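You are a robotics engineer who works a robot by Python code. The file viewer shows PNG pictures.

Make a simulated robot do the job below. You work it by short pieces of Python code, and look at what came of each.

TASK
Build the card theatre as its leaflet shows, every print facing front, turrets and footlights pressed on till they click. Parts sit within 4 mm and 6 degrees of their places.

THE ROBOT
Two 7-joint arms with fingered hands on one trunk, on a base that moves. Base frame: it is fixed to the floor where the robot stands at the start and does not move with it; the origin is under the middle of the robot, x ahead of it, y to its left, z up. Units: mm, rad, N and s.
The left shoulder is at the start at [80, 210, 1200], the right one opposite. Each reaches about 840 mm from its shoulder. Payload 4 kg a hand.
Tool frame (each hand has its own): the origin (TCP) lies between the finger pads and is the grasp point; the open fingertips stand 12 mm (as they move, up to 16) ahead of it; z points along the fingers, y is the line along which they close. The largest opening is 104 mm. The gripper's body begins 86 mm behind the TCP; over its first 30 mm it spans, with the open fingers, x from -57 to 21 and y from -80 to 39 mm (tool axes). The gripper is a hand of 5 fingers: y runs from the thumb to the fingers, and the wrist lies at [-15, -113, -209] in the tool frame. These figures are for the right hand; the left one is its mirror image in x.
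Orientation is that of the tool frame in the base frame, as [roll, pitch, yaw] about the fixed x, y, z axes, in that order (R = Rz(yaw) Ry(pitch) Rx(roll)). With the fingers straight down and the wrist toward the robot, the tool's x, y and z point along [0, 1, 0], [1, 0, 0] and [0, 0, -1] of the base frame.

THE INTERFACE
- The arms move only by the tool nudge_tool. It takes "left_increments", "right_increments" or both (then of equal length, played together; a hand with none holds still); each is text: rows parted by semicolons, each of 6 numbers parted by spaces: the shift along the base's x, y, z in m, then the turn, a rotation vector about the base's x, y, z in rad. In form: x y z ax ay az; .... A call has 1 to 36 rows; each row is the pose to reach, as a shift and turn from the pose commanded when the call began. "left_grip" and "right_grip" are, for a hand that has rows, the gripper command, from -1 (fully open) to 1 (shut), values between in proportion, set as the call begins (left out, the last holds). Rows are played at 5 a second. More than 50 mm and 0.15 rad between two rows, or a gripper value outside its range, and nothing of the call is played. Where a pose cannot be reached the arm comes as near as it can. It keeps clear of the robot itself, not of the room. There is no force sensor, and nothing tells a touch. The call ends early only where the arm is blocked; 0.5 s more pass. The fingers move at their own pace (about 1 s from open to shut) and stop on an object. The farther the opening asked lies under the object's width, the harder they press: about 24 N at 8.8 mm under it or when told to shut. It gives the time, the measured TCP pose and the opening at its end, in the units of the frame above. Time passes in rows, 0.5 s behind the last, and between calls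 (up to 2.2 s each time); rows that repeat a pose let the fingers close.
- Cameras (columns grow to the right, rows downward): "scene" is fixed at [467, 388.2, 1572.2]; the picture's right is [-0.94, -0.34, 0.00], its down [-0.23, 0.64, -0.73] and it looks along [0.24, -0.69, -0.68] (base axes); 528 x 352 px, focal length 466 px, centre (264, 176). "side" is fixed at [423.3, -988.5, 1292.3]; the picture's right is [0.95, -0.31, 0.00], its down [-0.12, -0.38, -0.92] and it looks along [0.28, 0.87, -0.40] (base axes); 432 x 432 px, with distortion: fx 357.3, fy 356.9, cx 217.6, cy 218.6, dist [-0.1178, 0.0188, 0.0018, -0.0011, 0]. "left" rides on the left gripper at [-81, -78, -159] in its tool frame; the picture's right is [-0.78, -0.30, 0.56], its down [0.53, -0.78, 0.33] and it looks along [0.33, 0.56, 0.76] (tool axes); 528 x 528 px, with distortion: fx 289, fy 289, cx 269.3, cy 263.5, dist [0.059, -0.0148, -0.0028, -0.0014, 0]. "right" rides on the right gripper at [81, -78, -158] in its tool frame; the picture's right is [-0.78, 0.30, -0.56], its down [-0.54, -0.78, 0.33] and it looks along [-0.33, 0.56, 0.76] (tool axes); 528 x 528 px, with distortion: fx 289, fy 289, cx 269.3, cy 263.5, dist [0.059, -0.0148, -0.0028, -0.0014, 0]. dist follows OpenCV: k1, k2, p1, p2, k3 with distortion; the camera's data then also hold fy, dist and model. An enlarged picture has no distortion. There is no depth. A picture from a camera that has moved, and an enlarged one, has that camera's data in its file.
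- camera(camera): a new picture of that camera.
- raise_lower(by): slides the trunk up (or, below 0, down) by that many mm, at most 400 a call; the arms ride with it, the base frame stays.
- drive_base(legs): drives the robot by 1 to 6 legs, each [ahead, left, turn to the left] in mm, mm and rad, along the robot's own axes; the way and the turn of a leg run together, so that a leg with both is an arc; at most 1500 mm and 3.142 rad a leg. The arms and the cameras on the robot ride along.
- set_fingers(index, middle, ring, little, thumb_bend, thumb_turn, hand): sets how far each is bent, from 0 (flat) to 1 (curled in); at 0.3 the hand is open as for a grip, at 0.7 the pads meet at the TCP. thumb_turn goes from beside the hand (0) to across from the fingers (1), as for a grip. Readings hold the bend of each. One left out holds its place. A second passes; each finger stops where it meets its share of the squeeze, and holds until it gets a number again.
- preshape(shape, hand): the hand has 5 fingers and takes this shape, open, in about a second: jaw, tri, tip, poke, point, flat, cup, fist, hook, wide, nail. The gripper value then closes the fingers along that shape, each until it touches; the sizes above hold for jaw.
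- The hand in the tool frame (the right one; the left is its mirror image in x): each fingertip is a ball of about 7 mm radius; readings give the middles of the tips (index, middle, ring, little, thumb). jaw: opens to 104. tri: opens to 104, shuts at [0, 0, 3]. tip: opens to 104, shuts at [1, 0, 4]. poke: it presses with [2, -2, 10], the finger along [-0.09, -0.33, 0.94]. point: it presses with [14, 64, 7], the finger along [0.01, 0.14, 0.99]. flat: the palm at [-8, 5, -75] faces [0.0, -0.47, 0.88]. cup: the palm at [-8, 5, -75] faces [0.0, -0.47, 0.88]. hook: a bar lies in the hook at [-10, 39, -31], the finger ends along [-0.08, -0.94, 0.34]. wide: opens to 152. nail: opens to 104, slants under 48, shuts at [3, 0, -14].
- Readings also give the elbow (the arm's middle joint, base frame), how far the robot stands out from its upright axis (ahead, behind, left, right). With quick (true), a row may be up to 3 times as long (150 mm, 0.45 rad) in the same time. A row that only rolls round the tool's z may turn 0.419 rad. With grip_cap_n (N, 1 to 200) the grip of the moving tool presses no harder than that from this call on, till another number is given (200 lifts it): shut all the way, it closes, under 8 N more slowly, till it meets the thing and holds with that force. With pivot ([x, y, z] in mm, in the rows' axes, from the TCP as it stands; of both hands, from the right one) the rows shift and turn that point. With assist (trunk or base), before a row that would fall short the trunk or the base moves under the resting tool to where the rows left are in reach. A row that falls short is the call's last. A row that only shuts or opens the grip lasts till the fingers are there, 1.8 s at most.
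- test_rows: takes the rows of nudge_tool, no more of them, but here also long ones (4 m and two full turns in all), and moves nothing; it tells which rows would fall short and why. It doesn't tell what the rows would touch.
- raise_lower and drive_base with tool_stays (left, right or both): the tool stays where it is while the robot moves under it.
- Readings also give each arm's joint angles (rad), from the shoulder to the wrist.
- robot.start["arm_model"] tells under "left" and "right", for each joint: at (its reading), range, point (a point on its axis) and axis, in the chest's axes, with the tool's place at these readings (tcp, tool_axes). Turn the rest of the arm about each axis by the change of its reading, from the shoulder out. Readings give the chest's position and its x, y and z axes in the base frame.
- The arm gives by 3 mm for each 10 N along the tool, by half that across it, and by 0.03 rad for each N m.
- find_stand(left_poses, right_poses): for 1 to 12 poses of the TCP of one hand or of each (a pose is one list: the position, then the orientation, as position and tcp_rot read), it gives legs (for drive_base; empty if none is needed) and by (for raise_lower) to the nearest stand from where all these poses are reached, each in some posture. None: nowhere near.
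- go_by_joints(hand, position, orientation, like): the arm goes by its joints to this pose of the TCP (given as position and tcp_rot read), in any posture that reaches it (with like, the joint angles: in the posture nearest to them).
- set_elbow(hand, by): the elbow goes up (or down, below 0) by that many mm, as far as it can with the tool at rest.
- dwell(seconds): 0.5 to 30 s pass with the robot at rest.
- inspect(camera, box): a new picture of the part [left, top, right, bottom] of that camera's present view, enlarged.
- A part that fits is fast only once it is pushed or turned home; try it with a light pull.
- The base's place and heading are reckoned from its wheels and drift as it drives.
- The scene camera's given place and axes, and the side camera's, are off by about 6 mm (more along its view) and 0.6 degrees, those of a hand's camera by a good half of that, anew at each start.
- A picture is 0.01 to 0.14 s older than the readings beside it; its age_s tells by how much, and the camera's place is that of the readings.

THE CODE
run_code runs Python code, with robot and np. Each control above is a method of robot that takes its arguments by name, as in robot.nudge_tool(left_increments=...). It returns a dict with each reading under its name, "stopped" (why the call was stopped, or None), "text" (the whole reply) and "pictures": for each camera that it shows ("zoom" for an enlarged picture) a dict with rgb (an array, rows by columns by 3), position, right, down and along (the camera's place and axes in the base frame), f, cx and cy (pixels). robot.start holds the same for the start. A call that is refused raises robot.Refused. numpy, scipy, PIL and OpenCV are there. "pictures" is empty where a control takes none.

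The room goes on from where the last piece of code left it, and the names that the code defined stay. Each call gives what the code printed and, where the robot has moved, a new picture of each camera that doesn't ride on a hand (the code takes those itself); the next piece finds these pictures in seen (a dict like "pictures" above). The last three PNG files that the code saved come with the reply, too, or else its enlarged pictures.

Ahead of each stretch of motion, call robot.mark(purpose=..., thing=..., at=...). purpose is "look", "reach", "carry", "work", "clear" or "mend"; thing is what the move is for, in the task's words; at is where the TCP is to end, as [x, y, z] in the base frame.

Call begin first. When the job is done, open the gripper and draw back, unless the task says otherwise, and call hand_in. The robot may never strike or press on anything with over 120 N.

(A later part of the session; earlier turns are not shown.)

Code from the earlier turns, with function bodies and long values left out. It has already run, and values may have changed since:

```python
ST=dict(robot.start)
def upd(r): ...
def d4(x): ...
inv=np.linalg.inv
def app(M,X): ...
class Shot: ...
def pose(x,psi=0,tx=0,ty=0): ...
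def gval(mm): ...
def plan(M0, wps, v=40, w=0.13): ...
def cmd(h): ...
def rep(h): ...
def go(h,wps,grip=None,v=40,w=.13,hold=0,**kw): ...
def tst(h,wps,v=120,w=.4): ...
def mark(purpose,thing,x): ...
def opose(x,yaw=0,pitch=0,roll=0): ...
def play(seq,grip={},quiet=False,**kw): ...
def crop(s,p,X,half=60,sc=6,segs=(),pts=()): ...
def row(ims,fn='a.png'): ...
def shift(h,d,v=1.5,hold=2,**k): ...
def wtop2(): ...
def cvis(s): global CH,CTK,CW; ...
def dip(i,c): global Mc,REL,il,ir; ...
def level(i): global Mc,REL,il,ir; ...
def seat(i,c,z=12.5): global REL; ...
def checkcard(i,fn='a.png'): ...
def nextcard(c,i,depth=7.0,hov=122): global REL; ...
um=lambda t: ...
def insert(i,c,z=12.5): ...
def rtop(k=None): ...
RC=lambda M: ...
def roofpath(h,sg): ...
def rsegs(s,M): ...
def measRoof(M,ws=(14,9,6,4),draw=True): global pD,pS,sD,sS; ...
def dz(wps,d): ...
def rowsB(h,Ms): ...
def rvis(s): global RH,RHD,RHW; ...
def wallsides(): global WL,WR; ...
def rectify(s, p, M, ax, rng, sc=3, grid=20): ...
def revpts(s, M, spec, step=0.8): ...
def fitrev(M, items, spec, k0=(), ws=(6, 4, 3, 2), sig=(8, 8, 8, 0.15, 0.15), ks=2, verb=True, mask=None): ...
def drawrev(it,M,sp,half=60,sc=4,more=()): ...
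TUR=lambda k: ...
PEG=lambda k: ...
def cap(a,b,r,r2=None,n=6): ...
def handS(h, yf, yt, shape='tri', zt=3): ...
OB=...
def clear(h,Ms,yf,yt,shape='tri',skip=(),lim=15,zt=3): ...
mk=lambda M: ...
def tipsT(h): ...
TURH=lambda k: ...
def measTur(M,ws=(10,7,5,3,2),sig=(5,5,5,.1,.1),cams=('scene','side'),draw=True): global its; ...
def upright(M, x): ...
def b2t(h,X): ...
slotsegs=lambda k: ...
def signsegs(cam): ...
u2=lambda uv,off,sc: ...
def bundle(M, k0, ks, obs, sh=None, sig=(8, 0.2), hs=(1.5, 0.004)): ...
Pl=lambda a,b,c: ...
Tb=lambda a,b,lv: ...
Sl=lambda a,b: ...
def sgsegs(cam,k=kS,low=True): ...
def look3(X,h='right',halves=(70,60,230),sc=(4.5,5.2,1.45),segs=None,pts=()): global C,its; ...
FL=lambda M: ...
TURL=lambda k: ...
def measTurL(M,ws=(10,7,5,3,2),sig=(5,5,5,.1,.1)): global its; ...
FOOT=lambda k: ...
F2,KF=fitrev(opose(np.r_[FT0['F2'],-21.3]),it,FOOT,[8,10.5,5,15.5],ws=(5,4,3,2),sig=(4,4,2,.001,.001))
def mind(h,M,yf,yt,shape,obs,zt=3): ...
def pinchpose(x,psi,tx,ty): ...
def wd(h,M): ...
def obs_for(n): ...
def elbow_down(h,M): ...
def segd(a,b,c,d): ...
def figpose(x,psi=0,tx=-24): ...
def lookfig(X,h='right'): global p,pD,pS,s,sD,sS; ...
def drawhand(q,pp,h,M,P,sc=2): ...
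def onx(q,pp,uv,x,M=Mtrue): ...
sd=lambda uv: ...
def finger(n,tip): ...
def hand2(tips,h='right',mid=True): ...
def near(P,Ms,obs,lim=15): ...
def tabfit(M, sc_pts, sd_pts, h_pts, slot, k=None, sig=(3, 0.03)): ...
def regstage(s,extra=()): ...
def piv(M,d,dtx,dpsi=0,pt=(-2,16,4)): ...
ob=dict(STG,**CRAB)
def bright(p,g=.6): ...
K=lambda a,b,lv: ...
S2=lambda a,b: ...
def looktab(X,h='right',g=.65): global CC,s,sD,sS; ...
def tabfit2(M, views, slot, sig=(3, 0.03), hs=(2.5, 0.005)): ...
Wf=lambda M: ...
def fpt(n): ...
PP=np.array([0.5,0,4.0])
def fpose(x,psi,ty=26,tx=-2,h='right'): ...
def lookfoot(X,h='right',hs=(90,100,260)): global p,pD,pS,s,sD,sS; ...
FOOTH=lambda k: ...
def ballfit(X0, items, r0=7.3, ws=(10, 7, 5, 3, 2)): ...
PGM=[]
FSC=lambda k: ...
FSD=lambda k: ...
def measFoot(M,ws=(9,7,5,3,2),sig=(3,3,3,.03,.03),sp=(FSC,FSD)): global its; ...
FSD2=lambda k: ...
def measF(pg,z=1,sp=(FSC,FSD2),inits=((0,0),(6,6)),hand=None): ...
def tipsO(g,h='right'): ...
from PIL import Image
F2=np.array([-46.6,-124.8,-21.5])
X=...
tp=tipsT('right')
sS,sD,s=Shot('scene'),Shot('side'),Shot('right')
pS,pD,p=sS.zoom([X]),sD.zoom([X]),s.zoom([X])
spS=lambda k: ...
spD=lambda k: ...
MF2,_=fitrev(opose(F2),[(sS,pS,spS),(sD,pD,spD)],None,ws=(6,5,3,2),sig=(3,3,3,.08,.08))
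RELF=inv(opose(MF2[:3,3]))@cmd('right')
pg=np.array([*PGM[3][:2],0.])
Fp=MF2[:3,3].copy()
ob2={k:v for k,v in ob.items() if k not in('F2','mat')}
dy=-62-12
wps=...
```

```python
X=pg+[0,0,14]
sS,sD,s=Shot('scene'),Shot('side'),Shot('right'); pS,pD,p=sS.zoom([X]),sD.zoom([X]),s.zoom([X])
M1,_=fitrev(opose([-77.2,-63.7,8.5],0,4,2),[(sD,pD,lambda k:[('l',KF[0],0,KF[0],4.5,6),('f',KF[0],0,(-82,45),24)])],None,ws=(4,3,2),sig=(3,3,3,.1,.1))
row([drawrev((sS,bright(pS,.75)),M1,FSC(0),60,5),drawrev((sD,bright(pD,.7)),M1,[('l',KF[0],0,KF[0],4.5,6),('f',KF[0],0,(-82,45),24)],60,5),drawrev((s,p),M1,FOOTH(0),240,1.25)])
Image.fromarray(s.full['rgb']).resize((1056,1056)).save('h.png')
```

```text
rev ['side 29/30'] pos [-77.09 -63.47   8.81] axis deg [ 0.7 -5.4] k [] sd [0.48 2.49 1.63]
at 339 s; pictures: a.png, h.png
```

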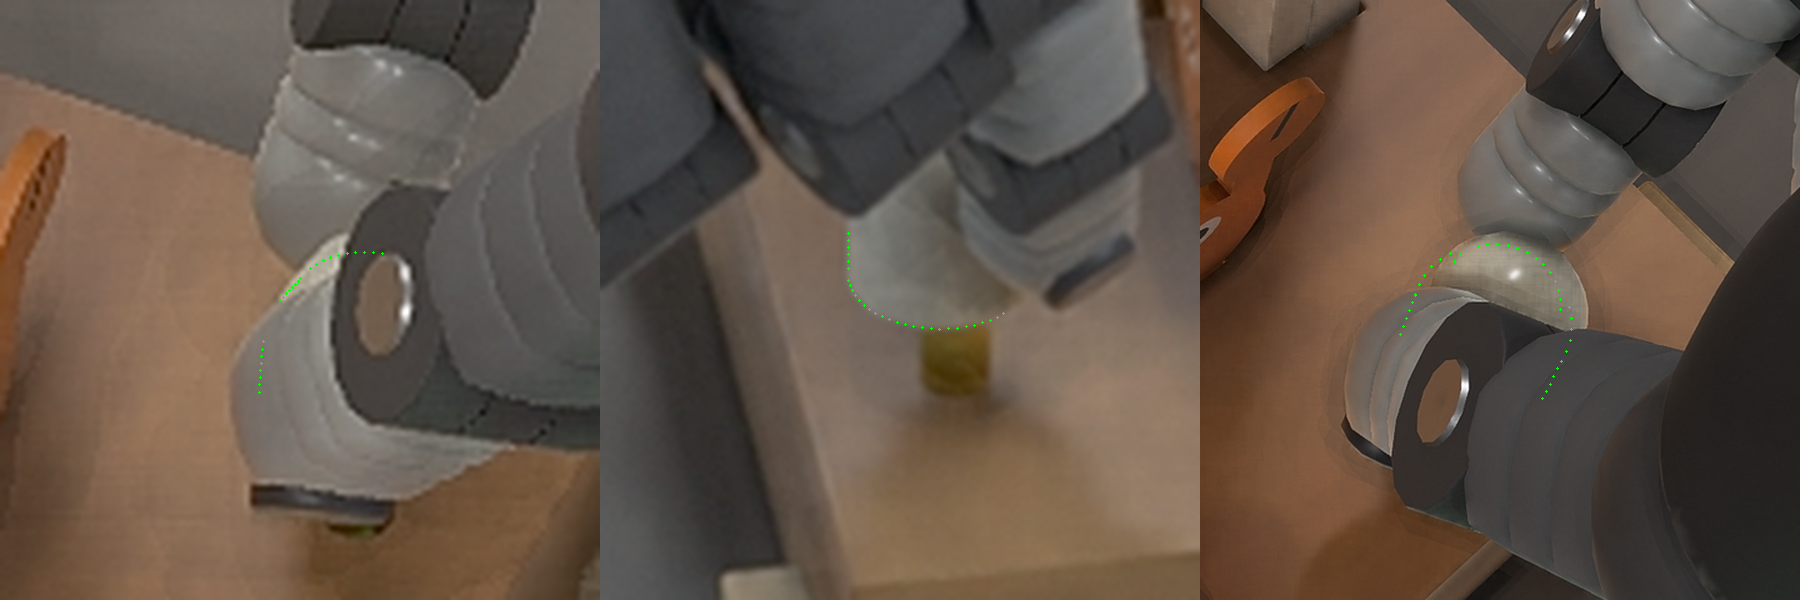

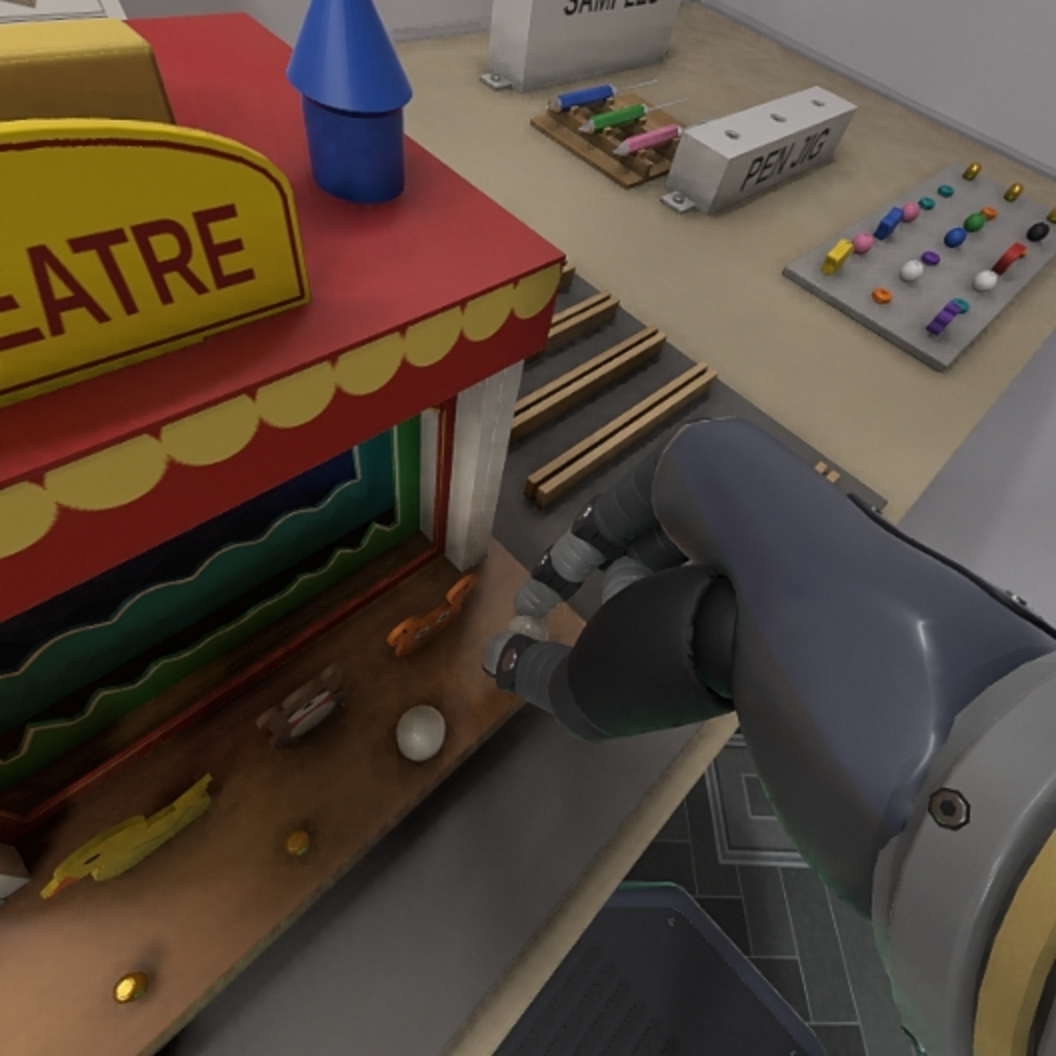

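```python
p1=s.zoom([PGM[2]+[0,0,7]])
FT_=FOOT(KF)
print(FT_)
M0_=s.M.copy()
MH,_=fitrev(opose([*PGM[2][:2],0]),[(s,p1,lambda k:FT_)],None,ws=(30,20,10,5,3),sig=(5,5,4,.001,.001))
pS1,pD1=sS.zoom([PGM[2]+[0,0,7]]),sD.zoom([PGM[2]+[0,0,7]])
MF1,_=fitrev(opose([*PGM[2][:2],0]),[(sS,pS1,lambda k:FT_)],None,ws=(5,3,2),sig=(2,2,.05,.001,.001))
im1=drawrev((s,p1),MH,FT_,200,1.5)
s.M[:3,3]+=MF1[:3,3]-MH[:3,3]; print('cam corr',MF1[:3,3]-MH[:3,3])
spD=lambda k:[('l',KF[0],0,KF[0],4.5,6),('f',KF[0],0,(-82,45),24)]
spS=lambda k:[('l',KF[0],KF[1],KF[2],KF[3],6),('b',KF[2],KF[3],(35,60),5)]
spH=lambda k:[('b',KF[2],KF[3],75,16),('b',KF[0],KF[1],(55,80),5),('b',KF[0],KF[1],(-80,-55),5)]
Mf,_=fitrev(opose([-77.5,-65.5,10],0,1,0),[(sD,pD,spD),(sS,pS,spS),(s,p,spH)],None,ws=(12,8,5,3,2),sig=(3,3,3,.1,.1))
row([drawrev((sS,bright(pS,.75)),Mf,spS(0),50,4.5),drawrev((sD,bright(pD,.7)),Mf,spD(0),50,4.5),drawrev((s,p),Mf,spH(0),150,1.5),im1.resize((450,450))]); print(Mf[:3,3]-pg)
```

```text
[('s', np.float64(7.390664368541225), 0, np.float64(7.390664368541225), np.float64(10.286853877193193), 10), ('s', np.float64(7.390664368541225), np.float64(10.286853877193193), np.float64(5.482176642126463), np.float64(14.007078172116994), 6), ('f', np.float64(7.390664368541225), 0, 80, 14), ('b', np.float64(5.482176642126463), np.float64(14.007078172116994), 60, 10)]
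rev ['right 31/44'] pos [-76.59 -21.7    3.78] axis deg [ 0. -0.] k [] sd [0.07 0.06 0.34]
rev ['scene 56/56'] pos [-76.33 -22.16  -0.  ] axis deg [-0.  0.] k [] sd [0.05 0.08 0.05]
cam corr [ 0.26  -0.454 -3.785]
rev ['side 29/30', 'scene 2/8', 'right 13/22'] pos [-76.93 -63.28   9.32] axis deg [ -5.8 -10.3] k [] sd [0.09 0.24 0.08]
[-0.693  2.524  9.318]
at 339 s; pictures: a.png
```

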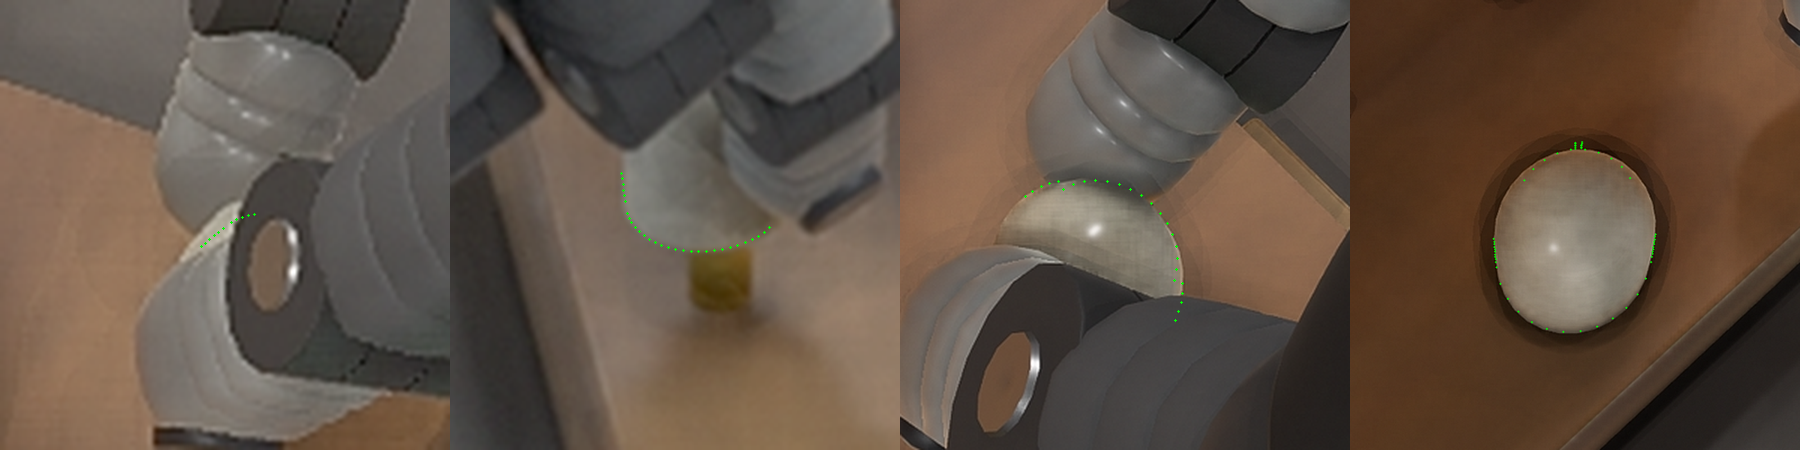

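```python
from scipy.spatial import ConvexHull
from scipy.optimize import least_squares
from scipy.ndimage import map_coordinates
from PIL import ImageDraw
def rings(k=KF):
    t=np.linspace(0,2*np.pi,120,endpoint=False)
    return np.vstack([np.c_[r*np.cos(t),r*np.sin(t),np.full_like(t,z)] for r,z in ((k[0],0),(k[0],k[1]),(k[2],k[3]))])
RG=rings(); TH=np.radians(np.arange(0,360,1.)); NN=np.c_[np.cos(TH),np.sin(TH)]
def sdist(q,pp,M,uv,RGx=None):
    P=q.pr(pp,app(M,RG if RGx is None else RGx)); hsup=(P@NN.T).max(0); return (uv@NN.T-hsup).max(1)
def silpts(q,pp,M,rgs,n=30):
    P=q.pr(pp,app(M,RG)); c=q.pr(pp,app(M,(0,0,7))); hsup=(P@NN.T).max(0); out=[];nr=[]
    for a0,a1 in rgs:
        for a in np.radians(np.arange(a0,a1+.1,4.)):
            d=np.array([np.cos(a),np.sin(a)]); den=NN@d; t=np.where(den>.05,(hsup-NN@c)/np.maximum(den,.05),1e9); i=t.argmin(); out.append(c+d*t[i]); nr.append(NN[i])
    return np.array(out),np.array(nr)
def siledge(pp,uv,nr,w):
    t=np.arange(-w,w+.01,.25); o=[];ok=[]
    for u,n in zip(uv,nr):
        tg=np.array([-n[1],n[0]]); g=0
        for k in (-1,0,1):
            xy=u+t[:,None]*n+k*tg; g=g+np.stack([map_coordinates(pp['g'][...,c],[xy[:,1],xy[:,0]],order=1,mode='nearest') for c in range(3)],1)
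        d=np.linalg.norm(np.gradient(g,axis=0),axis=1)/3*4; i=(d*np.exp(-.5*(t/w)**2)).argmax(); o.append(u+t[i]*n); ok.append(0<i<len(t)-1 and d[i]>2)
    return np.array(o)[ok]
def silfit(M,items,ws=(8,5,3),sig=(3,3,3,.1,.1),verb=True):
    y=np.zeros(5); cur=lambda y:M@d4(np.r_[y,0]); sig=np.array(sig)
    for w in ws:
        E=[siledge(pp,*silpts(q,pp,cur(y),rg),w*k) for q,pp,rg,k in items]
        f=lambda y:np.concatenate([sdist(q,pp,cur(y),e)/(.6*k) for (q,pp,rg,k),e in zip(items,E)]+[y/sig])
        r=least_squares(f,y,loss='soft_l1',x_scale=[1,1,1,.05,.05],diff_step=None); y=r.x
    Mx=cur(y); sd_=np.sqrt(np.diag(np.linalg.inv(r.jac.T@r.jac)))
    if verb: print('sil pos',Mx[:3,3].round(2),'tilt',np.degrees(Mx[:2,2]).round(1),'sd',sd_[:3].round(2),np.degrees(sd_[3:]).round(1),'rms',[round(float(np.sqrt(np.mean(sdist(q,pp,Mx,e)**2))),2) for (q,pp,rg,k),e in zip(items,E)],[len(e) for e in E])
    return Mx,E
def sildraw(items,M,E,size=600):
    ims=[]
    for (q,pp,rg,k),e in zip(items,E):
        c=q.pr(pp,app(M,(0,0,7))); uv,_=silpts(q,pp,M,[(0,356)]); hf=int(np.linalg.norm(uv-c,axis=1).max()*1.9); x0,y0=int(c[0]-hf),int(c[1]-hf); sc=size/(2*hf)
        im=Image.fromarray(bright(pp,.75)['rgb']).crop((x0,y0,x0+2*hf,y0+2*hf)).resize((size,size),Image.LANCZOS); dr=ImageDraw.Draw(im)
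        for pts,col in ((uv,(0,255,0)),(e,(255,0,0))):
            for u,v in (pts-[x0,y0]+.5)*sc: dr.ellipse([u-1,v-1,u+1,v+1],fill=col)
        ims.append(im)
    row(ims)
s.M=M0_.copy()
MH,E=silfit(opose(MH[:3,3]),[(s,p1,[(0,356)],1.5)],sig=(5,5,5,.001,.001))
s.M[:3,3]+=np.r_[PGM[2][:2],0]*.5+MF1[:3,3]*.5-MH[:3,3]
its=[(sS,pS,[(222,252)],1),(sD,pD,[(55,175)],1),(s,p,[(222,350)],1.5)]
Mf,E=silfit(opose([-77.2,-64.5,9.5],0,0,3),its); sildraw(its,Mf,E); print(Mf[:3,3]-pg)
```

```text
sil pos [-75.62 -22.42  -2.16] tilt [-0. -0.] sd [0.06 0.05 0.3 ] [0.1 0.1] rms [0.56] [90]
sil pos [-77.42 -66.    10.13] tilt [-0.5 -0.3] sd [0.09 0.43 0.09] [2.9 0.8] rms [0.94, 0.44, 2.27] [8, 30, 33]
[-1.186 -0.19  10.128]
at 339 s; pictures: a.png
```

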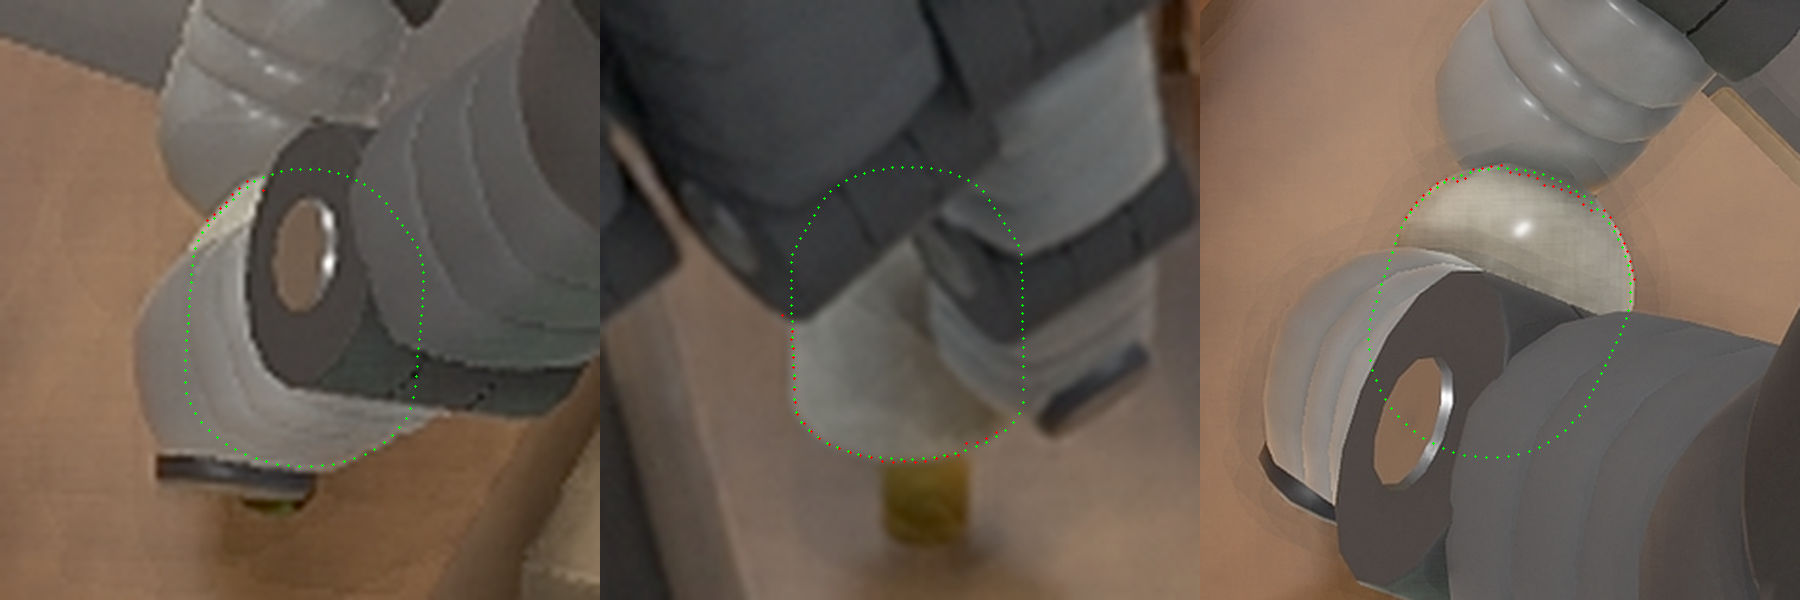

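```python
mark('work','second footlight (press onto its peg)',cmd('right')[:3,3]+[0,0,-10])
c=cmd('right'); a=c.copy(); a[:3,3]+=[1.2,0.2,-2]; b=c.copy(); b[:3,3]+=[1.2,0.2,-7.5]; C_hover=c.copy()
go('right',[(a,2),(b,3)],hold=1); print(ST['right_fingertips'])
def seeF(M,h,rS,rD,rH,ref=2,ws=(8,5,3),sig=(3,3,3,.1,.1)):
    global sS,sD,s,pS,pD,p,its
    X=app(M,(0,0,7)); sS,sD=Shot('scene'),Shot('side'); pS,pD=sS.zoom([X]),sD.zoom([X]); its=[i for i in [(sS,pS,rS,1),(sD,pD,rD,1)] if i[2]]
    if rH:
        s=Shot(h); p=s.zoom([X])
        if ref is not None:
            R0=np.r_[PGM[ref][:2],0]; p1=s.zoom([R0+[0,0,7]]); MH,_=silfit(opose(R0),[(s,p1,[(0,356)],1.5)],ws=(25,12,5,3),sig=(5,5,.05,.001,.001),verb=False); s.M[:3,3]+=R0-MH[:3,3]+[-.1,-.1,0]; print('corr',(R0-MH[:3,3]).round(2))
        its.append((s,p,rH,1.5))
    M,E=silfit(M,its,ws,sig); sildraw(its,M,E); print('rel peg',(M[:3,3]-pg).round(2)); return M
Mf=seeF(opose(pg+[0,0,4]),'right',[(222,250)],[(55,165)],[(222,262),(312,350)])
```

```text
right t 340.5 at [-75.6 -66.4  19.9] [-61.8  -1.9  26.2] read-cmd [-0.4 -0.2  2. ] [ 0.16 -0.13  0.17] gap 6.9 q [ 0.49 -0.59 -0.92  1.66 -1.3  -1.01  2.05]
[[1.8, 9.5, 3.5], [-9.5, -1.6, -58.8], [-25.1, -3.7, -65.7], [-36.5, -5.0, -71.6], [3.8, -10.1, 3.4]]
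corr [-2.24 -0.97  0.48]
sil pos [-76.23 -65.91   3.93] tilt [-1.3  3.1] sd [0.1  0.42 0.09] [2.7 0.8] rms [1.26, 0.23, 1.87] [8, 28, 21]
rel peg [ 0.   -0.1   3.93]
at 340 s; pictures: scene, side, a.png
```

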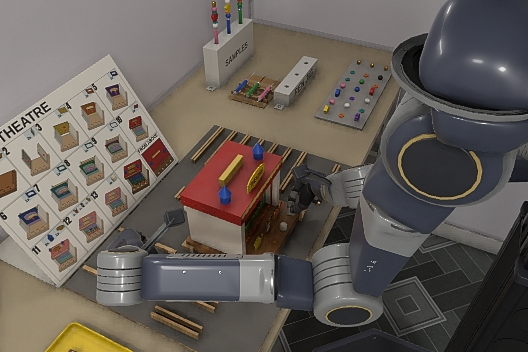

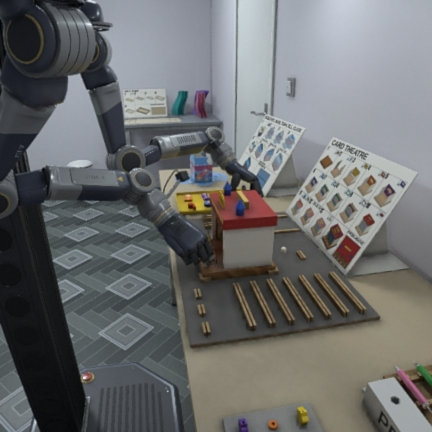

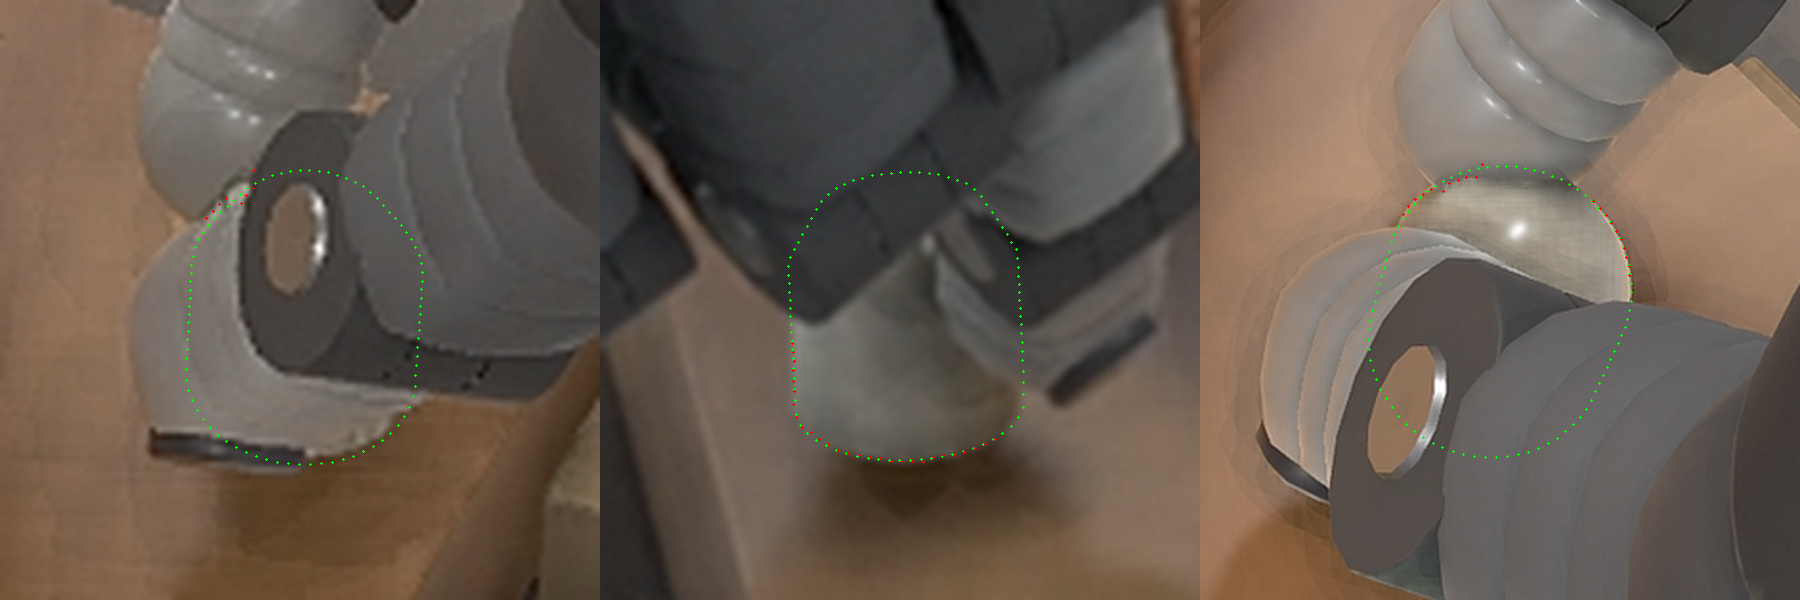

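```python
shift('right',[-0.8,0.2,-5],v=2,hold=1); print(ST['right_fingertips'])
Mf=seeF(opose(pg+[0,0,1]),'right',[],[(55,165)],[(222,250),(312,350)],sig=(1,1,3,.1,.1))
```

```text
right t 341.8 at [-76.4 -64.6  16.4] [-61.8  -2.1  26.5] read-cmd [-0.4  1.4  3.5] [ 0.16 -0.46  0.21] gap 6.6 q [ 0.49 -0.59 -0.92  1.65 -1.31 -1.01  2.07]
[[1.2, 9.2, 4.3], [-9.5, -1.6, -58.8], [-25.1, -3.7, -65.7], [-36.5, -5.0, -71.6], [2.8, -9.8, 1.7]]
corr [-1.29 -0.45  0.08]
sil pos [-76.73 -65.05   0.3 ] tilt [ 2.4 -3.9] sd [0.12 0.2  0.09] [1.3 0.9] rms [1.26, 1.1] [25, 18]
rel peg [-0.49  0.76  0.3 ]
at 342 s; pictures: scene, side, a.png
```

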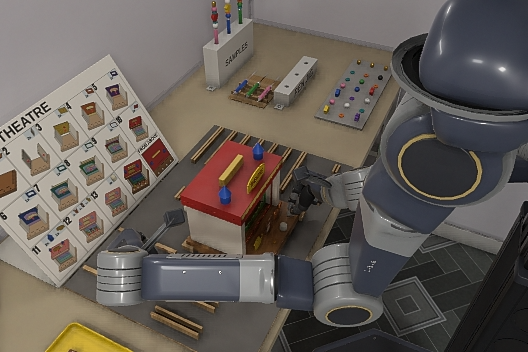

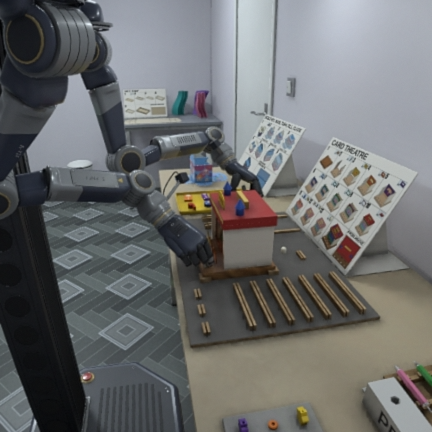

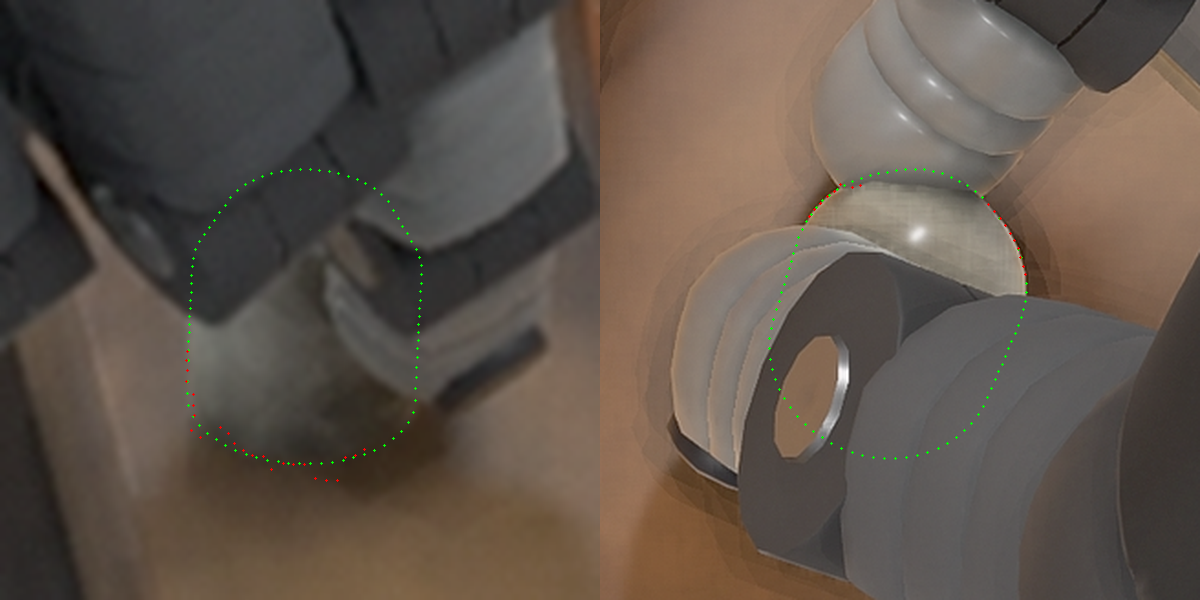

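```python
shift('right',[-0.4,0.4,-3],v=1.5,hold=2); print(ST['right_fingertips'])
Mf=seeF(opose(pg+[0,0,0.2]),'right',[],[(100,165)],[(222,250),(312,350)],ws=(4,3),sig=(1,1,3,.1,.1))
import shutil; shutil.copy('a.png','pressed.png')
mark('work','second footlight (light pull to check the click)',cmd('right')[:3,3]+[0,0,8])
shift('right',[0.6,-0.4,8.2],v=2.5,hold=1); print(ST['right_fingertips'])
Mf=seeF(opose(pg+[0,0,0.5]),'right',[],[(70,175)],[(200,250),(312,360)],ws=(8,5,3),sig=(1,1,3,.1,.1))
```

```text
right t 343.1 at [-75.4 -64.6  16. ] [-62.   -2.1  26.5] read-cmd [1.  1.  6.1] [ 0.19 -0.51 -0.02] gap 7.1 q [ 0.48 -0.59 -0.92  1.65 -1.31 -1.    2.08]
[[1.6, 8.8, 3.8], [-9.5, -1.6, -58.8], [-25.1, -3.7, -65.7], [-36.5, -5.0, -71.6], [3.1, -11.0, 3.1]]
corr [-0.87  0.07  0.06]
sil pos [-76.81 -65.79   0.4 ] tilt [2.3 3. ] sd [0.12 0.41 0.12] [2.8 1. ] rms [0.32, 1.32] [17, 18]
rel peg [-0.58  0.02  0.4 ]
right t 344.5 at [-75.3 -65.   18.4] [-61.8  -1.9  26.2] read-cmd [0.5 1.  0.3] [ 0.19 -0.18  0.17] gap 6.7 q [ 0.49 -0.59 -0.92  1.66 -1.3  -1.01  2.06]
[[1.6, 8.8, 3.8], [-9.5, -1.6, -58.8], [-25.1, -3.7, -65.7], [-36.5, -5.0, -71.6], [1.1, -10.5, 3.2]]
corr [-0.97 -0.1   0.67]
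sil pos [-77.85 -66.07   0.04] tilt [5.7 4.1] sd [0.12 0.36 0.09] [2.2 0.9] rms [0.64, 1.38] [27, 21]
rel peg [-1.62 -0.26  0.04]
at 345 s; pictures: scene, side, pressed.png, a.png
```

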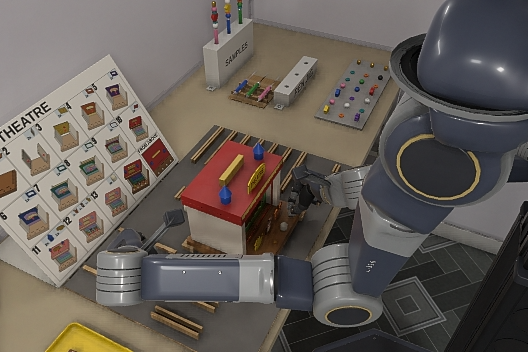

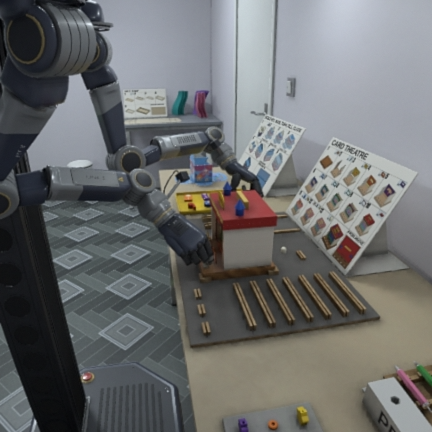

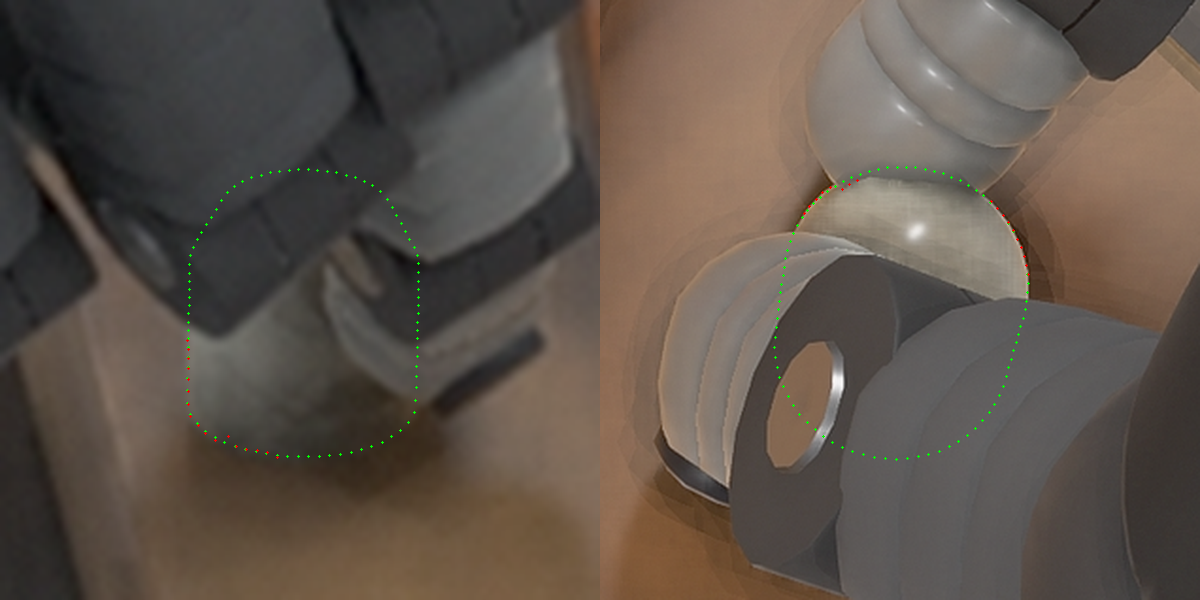

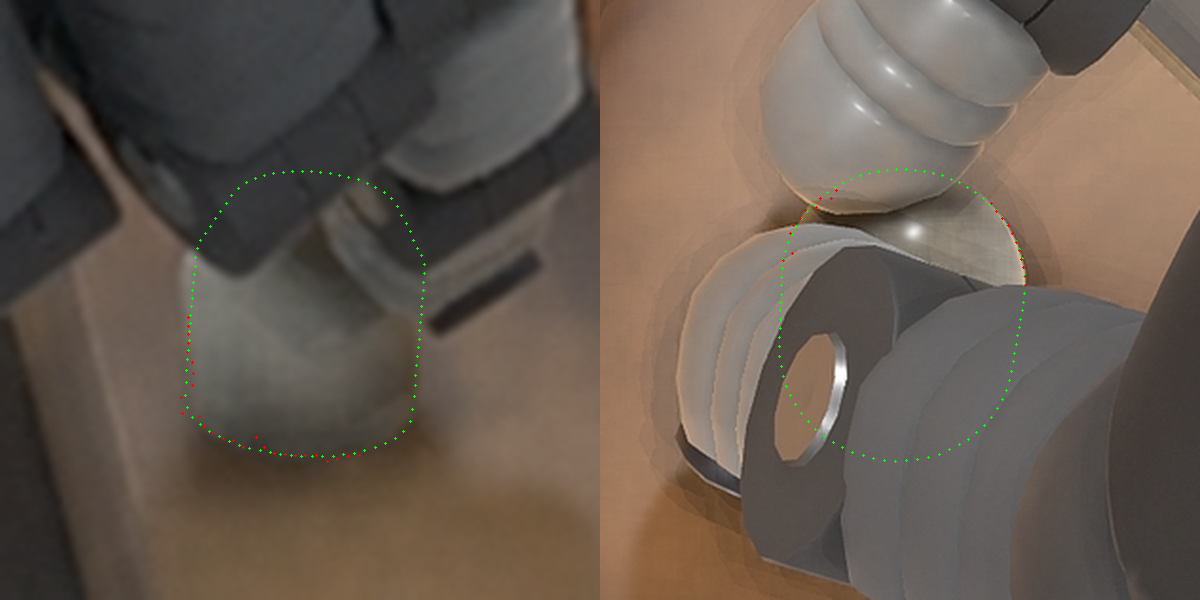

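```python
tp=tipsT('right'); print(tp[[0,4]].round(1), 'mid',(tp[[0,4]].mean(0)-pg).round(1))
c=cmd('right'); print('cmd pinch',app(c,PP)-pg)
a=c.copy(); a[:3,3]+=[-1.5,-0.7,0]; b=c.copy(); b[:3,3]+=[-1.5,-0.7,-4.6]
play({'right':[c,c,a]+plan(a,[b],2.5)+[b]},{'right':gval(21)})
X=pg+[0,0,10]; tp=tipsT('right'); print(ST['right_fingertips'],tp[[0,4]].round(1))
sS,sD,s=Shot('scene'),Shot('side'),Shot('right'); pS,pD,p=sS.zoom([X]),sD.zoom([X]),s.zoom([X])
row([crop(q,bright(pp,.8),X,hh,320/hh,pts=list(tp[[0,4]]))[0] for q,pp,hh in zip((sS,sD,s),(pS,pD,p),(70,80,220))])
```

```text
[[-68.4 -71.3  16. ]
 [-78.1 -54.7  15.7]] mid [ 3.   2.8 15.8]
cmd pinch [ 2.436  0.72  14.727]
right t 347.4 at [-79.  -64.5  15.5] [-61.8  -1.8  26.1] read-cmd [-1.7  2.2  2. ] [ 0.22 -0.03  0.17] gap 20.4 q [ 0.48 -0.59 -0.91  1.65 -1.31 -1.01  2.07]
[[-0.1, 17.0, 3.8], [-7.8, -4.4, -47.9], [-24.8, -7.3, -55.3], [-36.1, -8.1, -61.7], [-0.6, -19.1, 3.2]] [[-69.6 -78.8  12.6]
 [-87.2 -47.5  11.8]]
at 347 s; pictures: scene, side, a.png
```

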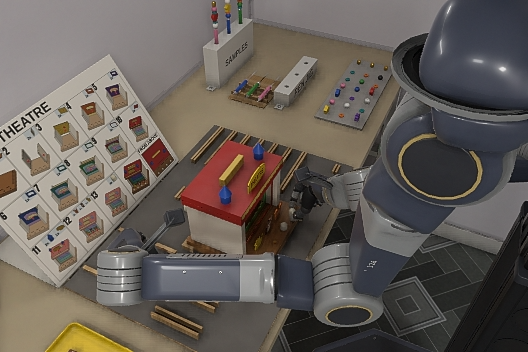

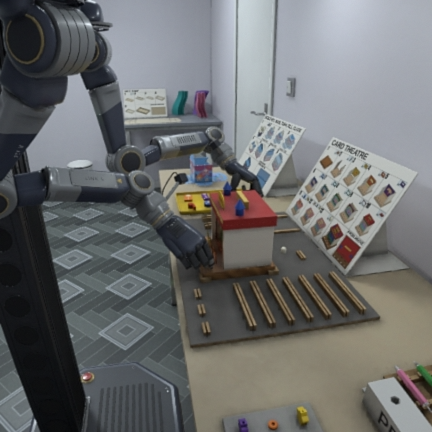

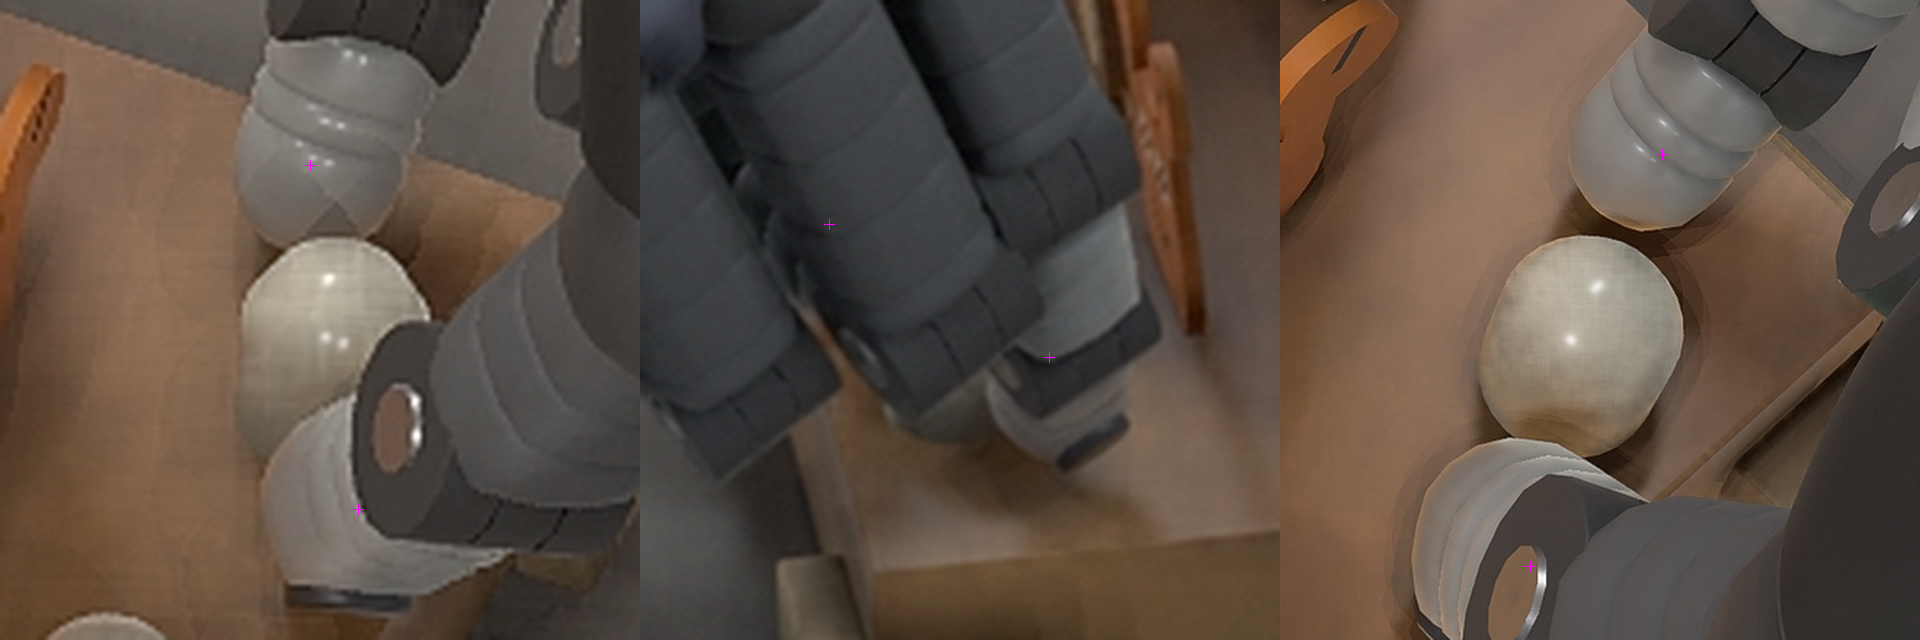

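```python
yI,ptsI=ballfit(tp[0]+[0,-1,-1],[(sS,pS,(130,200)),(sS,pS,(10,55)),(sD,pD,(100,175))])
dzz=float(np.clip(10.0-yI[2],-2,0)); print('dz',dzz)
c=cmd('right'); c[:3,3]+=[0,0,dzz]
play({'right':[c]},{},quiet=True)
play({'right':[c]},{'right':1},grip_cap_n=12); print(ST['right_fingertips'])
Mf=seeF(opose(pg+[0,0,0.2]),'right',[],[(100,150)],[(175,245),(312,360)],ws=(4,3),sig=(1,1,3,.1,.1)); shutil.copy('a.png','pressed.png')
shift('right',[0,0,3.5],v=1.8,hold=1); print(ST['right_fingertips'])
Mf=seeF(opose(pg+[0,0,0.5]),'right',[],[(100,165)],[(175,245),(312,360)],ws=(8,5,3),sig=(1,1,3,.1,.1))
```

```text
ball [-69.41 -80.66  10.05   6.67] - read [ 0.23 -0.9  -1.58]
dz -0.04664793434963599
right t 349.3 at [-78.6 -64.9  15. ] [-61.8  -1.9  26.1] read-cmd [-1.3  1.8  1.6] [ 0.13 -0.08  0.17] gap 11.1 q [ 0.48 -0.59 -0.91  1.65 -1.31 -1.01  2.07]
[[1.2, 11.9, 4.5], [-8.2, -4.3, -52.1], [-24.7, -7.0, -59.9], [-37.0, -8.3, -66.1], [1.6, -13.7, 3.1]]
corr [-0.75 -0.61  0.06]
sil pos [-76.67 -65.05   0.06] tilt [ 1.5 -5.4] sd [0.14 0.22 0.12] [1.4 0.9] rms [0.74, 0.46] [13, 31]
rel peg [-0.44  0.75  0.06]
right t 352.7 at [-79.2 -66.3  14.9] [-61.8  -1.9  25.9] read-cmd [-1.9  0.5 -2. ] [0.07 0.14 0.2 ] gap 9.1 q [ 0.48 -0.6  -0.92  1.66 -1.3  -1.01  2.07]
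[[1.1, 11.1, 4.1], [-8.4, -2.0, -58.8], [-25.3, -4.4, -64.9], [-36.4, -5.0, -69.9], [-0.1, -12.6, 3.2]]
corr [-0.53  0.25  0.07]
sil pos [-76.99 -64.66   0.06] tilt [ 3.7 -7.1] sd [0.1  0.17 0.14] [1.2 0.8] rms [0.76, 0.55] [17, 31]
rel peg [-0.75  1.15  0.06]
at 353 s; pictures: scene, side, pressed.png, a.png
```

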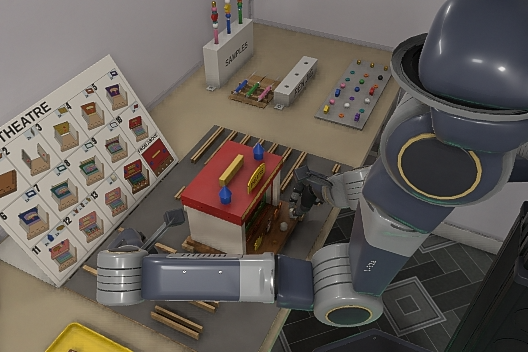

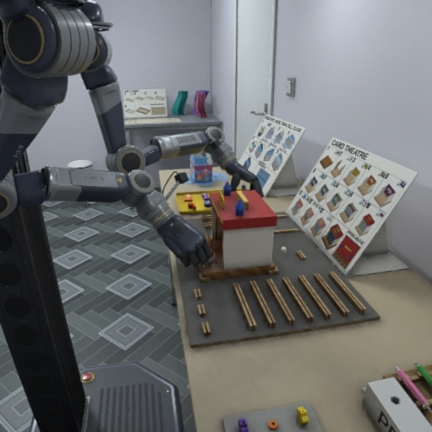

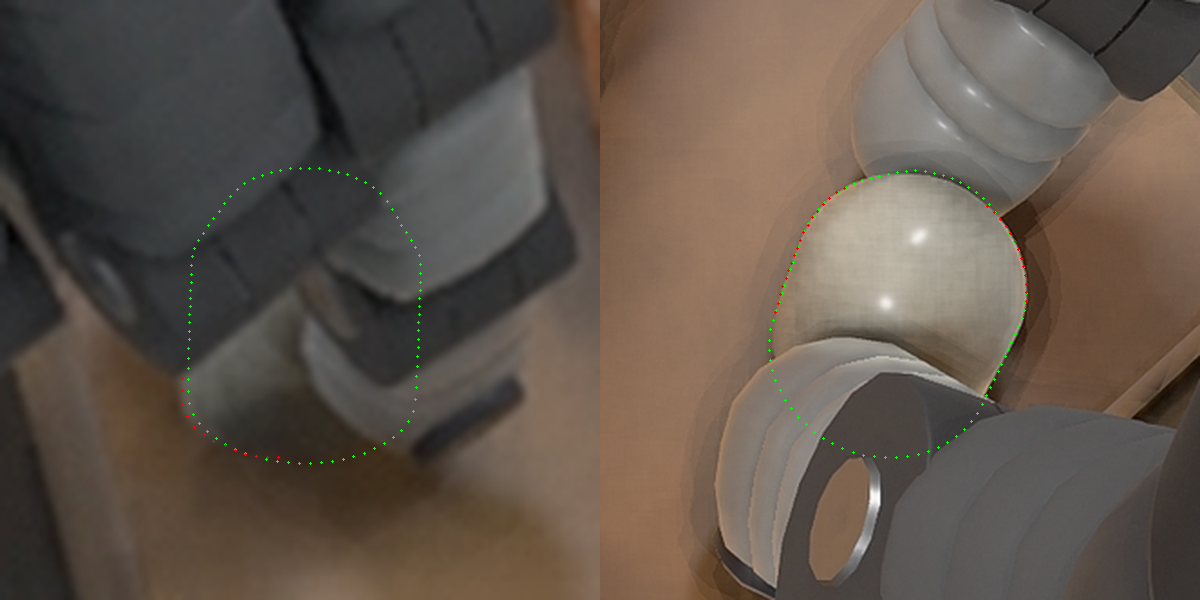

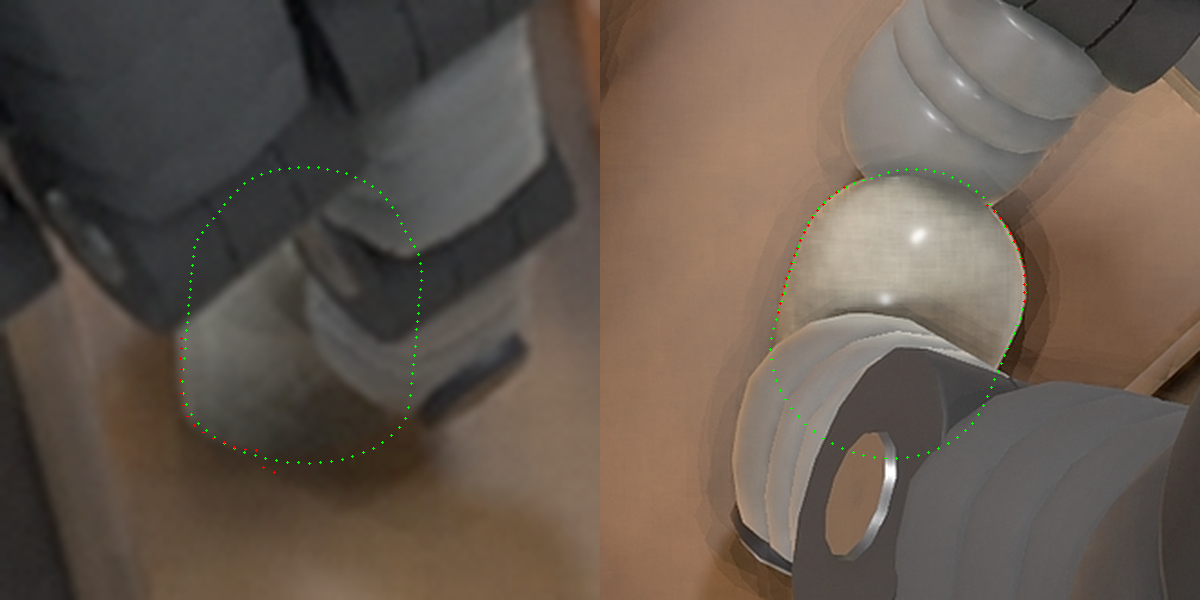

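```python
ob['peg3']=(np.array([-83.7,-73.3,0.]),np.array([-68.7,-58.3,14.]))
ob.pop('F2',None); OB.pop('F2',None); OB.pop('F1',None)
c0=cmd('right'); c1=c0.copy(); c1[:3,3]+=[0,0,-2]; w1=c0.copy(); w1[:3,3]+=[-4,0,18]
wpsR=[(w1,9),pose([-115,-120,60],-55,-2,24),pose([-175,-260,100],-25,0,15)]
print(near(hand2(tipsO(23),'right',mid=False),plan(c1,wpsR,40,.13),ob,10)); tst('right',wpsR)
rep('left'); print(ST['left_fingertips']); print({k:OB[k] for k in ('rackL','signst','handle')})
F4=np.array([75.76,135.76,-21.3]); F3=np.array([146.8,2.0,-21.3])
clear('left',[cmd('left')],60,-61,'tri')
```

```text
{('fingers', 'plate'): (9.3, 0), ('fingers', 'peg3'): (1.5, 0), ('thumb', 'plate'): (8.6, 0), ('thumb', 'peg3'): (1.1, 0)}
5 every row is in reach
left t 352.7 at [ 85.5 188.1  51.6] [-19.7  -2.  -26. ] read-cmd [-0.7  0.9 -0.2] [ 0.02 -0.03  0.28] gap 31.5 q [-0.06  0.28  0.51  1.33  0.65 -1.38 -0.71]
[[-9.1, 23.5, 3.9], [7.6, 22.7, 4.2], [24.3, -6.8, -54.7], [36.2, -9.2, -62.1], [0.9, -24.6, 2.6]]
{'rackL': ((-70, 180, -20), (60, 260, -3)), 'signst': ((176, -50, -20), (190, -10, -12)), 'handle': ((20, -40, 131), (31.3, 41, 151))}
1 rows; near: {}
at 353 s; pictures: scene, side
```

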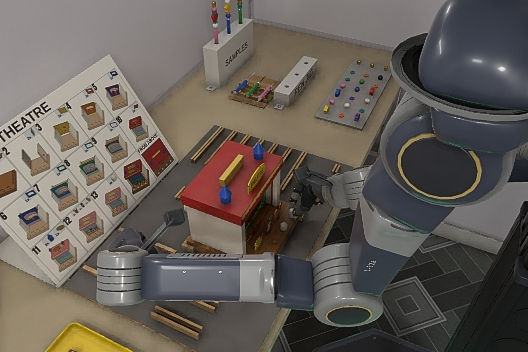

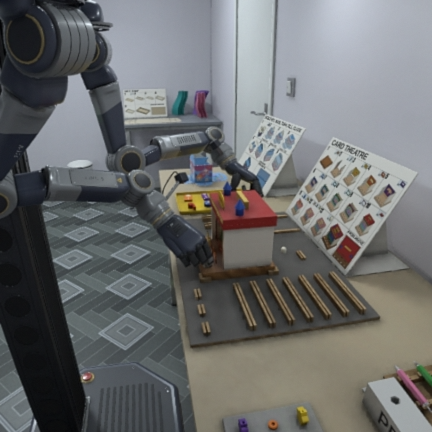

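```python
mark('clear','second footlight',wpsR[-1][:3,3])
play({'right':[c1]*3},{'right':gval(23)},quiet=True); print(ST['right_finger_gap'])
go('right',wpsR,v=40)
psiP=-20; offL=np.array([-0.3,-1.2,2.8])
dn=fpose(F4+offL+[0,0,10.4],psiP,h='left')
mark('reach','third footlight',dn[:3,3])
upd(robot.preshape(shape='tip',hand='left')); print(ST['left_fingertips'])
Image.fromarray(robot.camera(camera='left')['pictures']['left']['rgb']).resize((1056,1056)).save('h.png')
```

```text
21.6
right t 356.4 at [-174.7 -261.   100.3] [-24.9   0.   15. ] read-cmd [ 0.3 -1.   0.3] [0.03 0.04 0.11] gap 22.1 q [-0.39 -1.16  0.38  2.28  0.12 -0.51  0.79]
[[-3.3, 57.2, 3.6], [10.4, -4.2, -41.8], [24.3, -6.8, -54.7], [36.2, -9.2, -62.1], [1.5, -58.9, 1.3]]
at 358 s; pictures: scene, side, h.png
```

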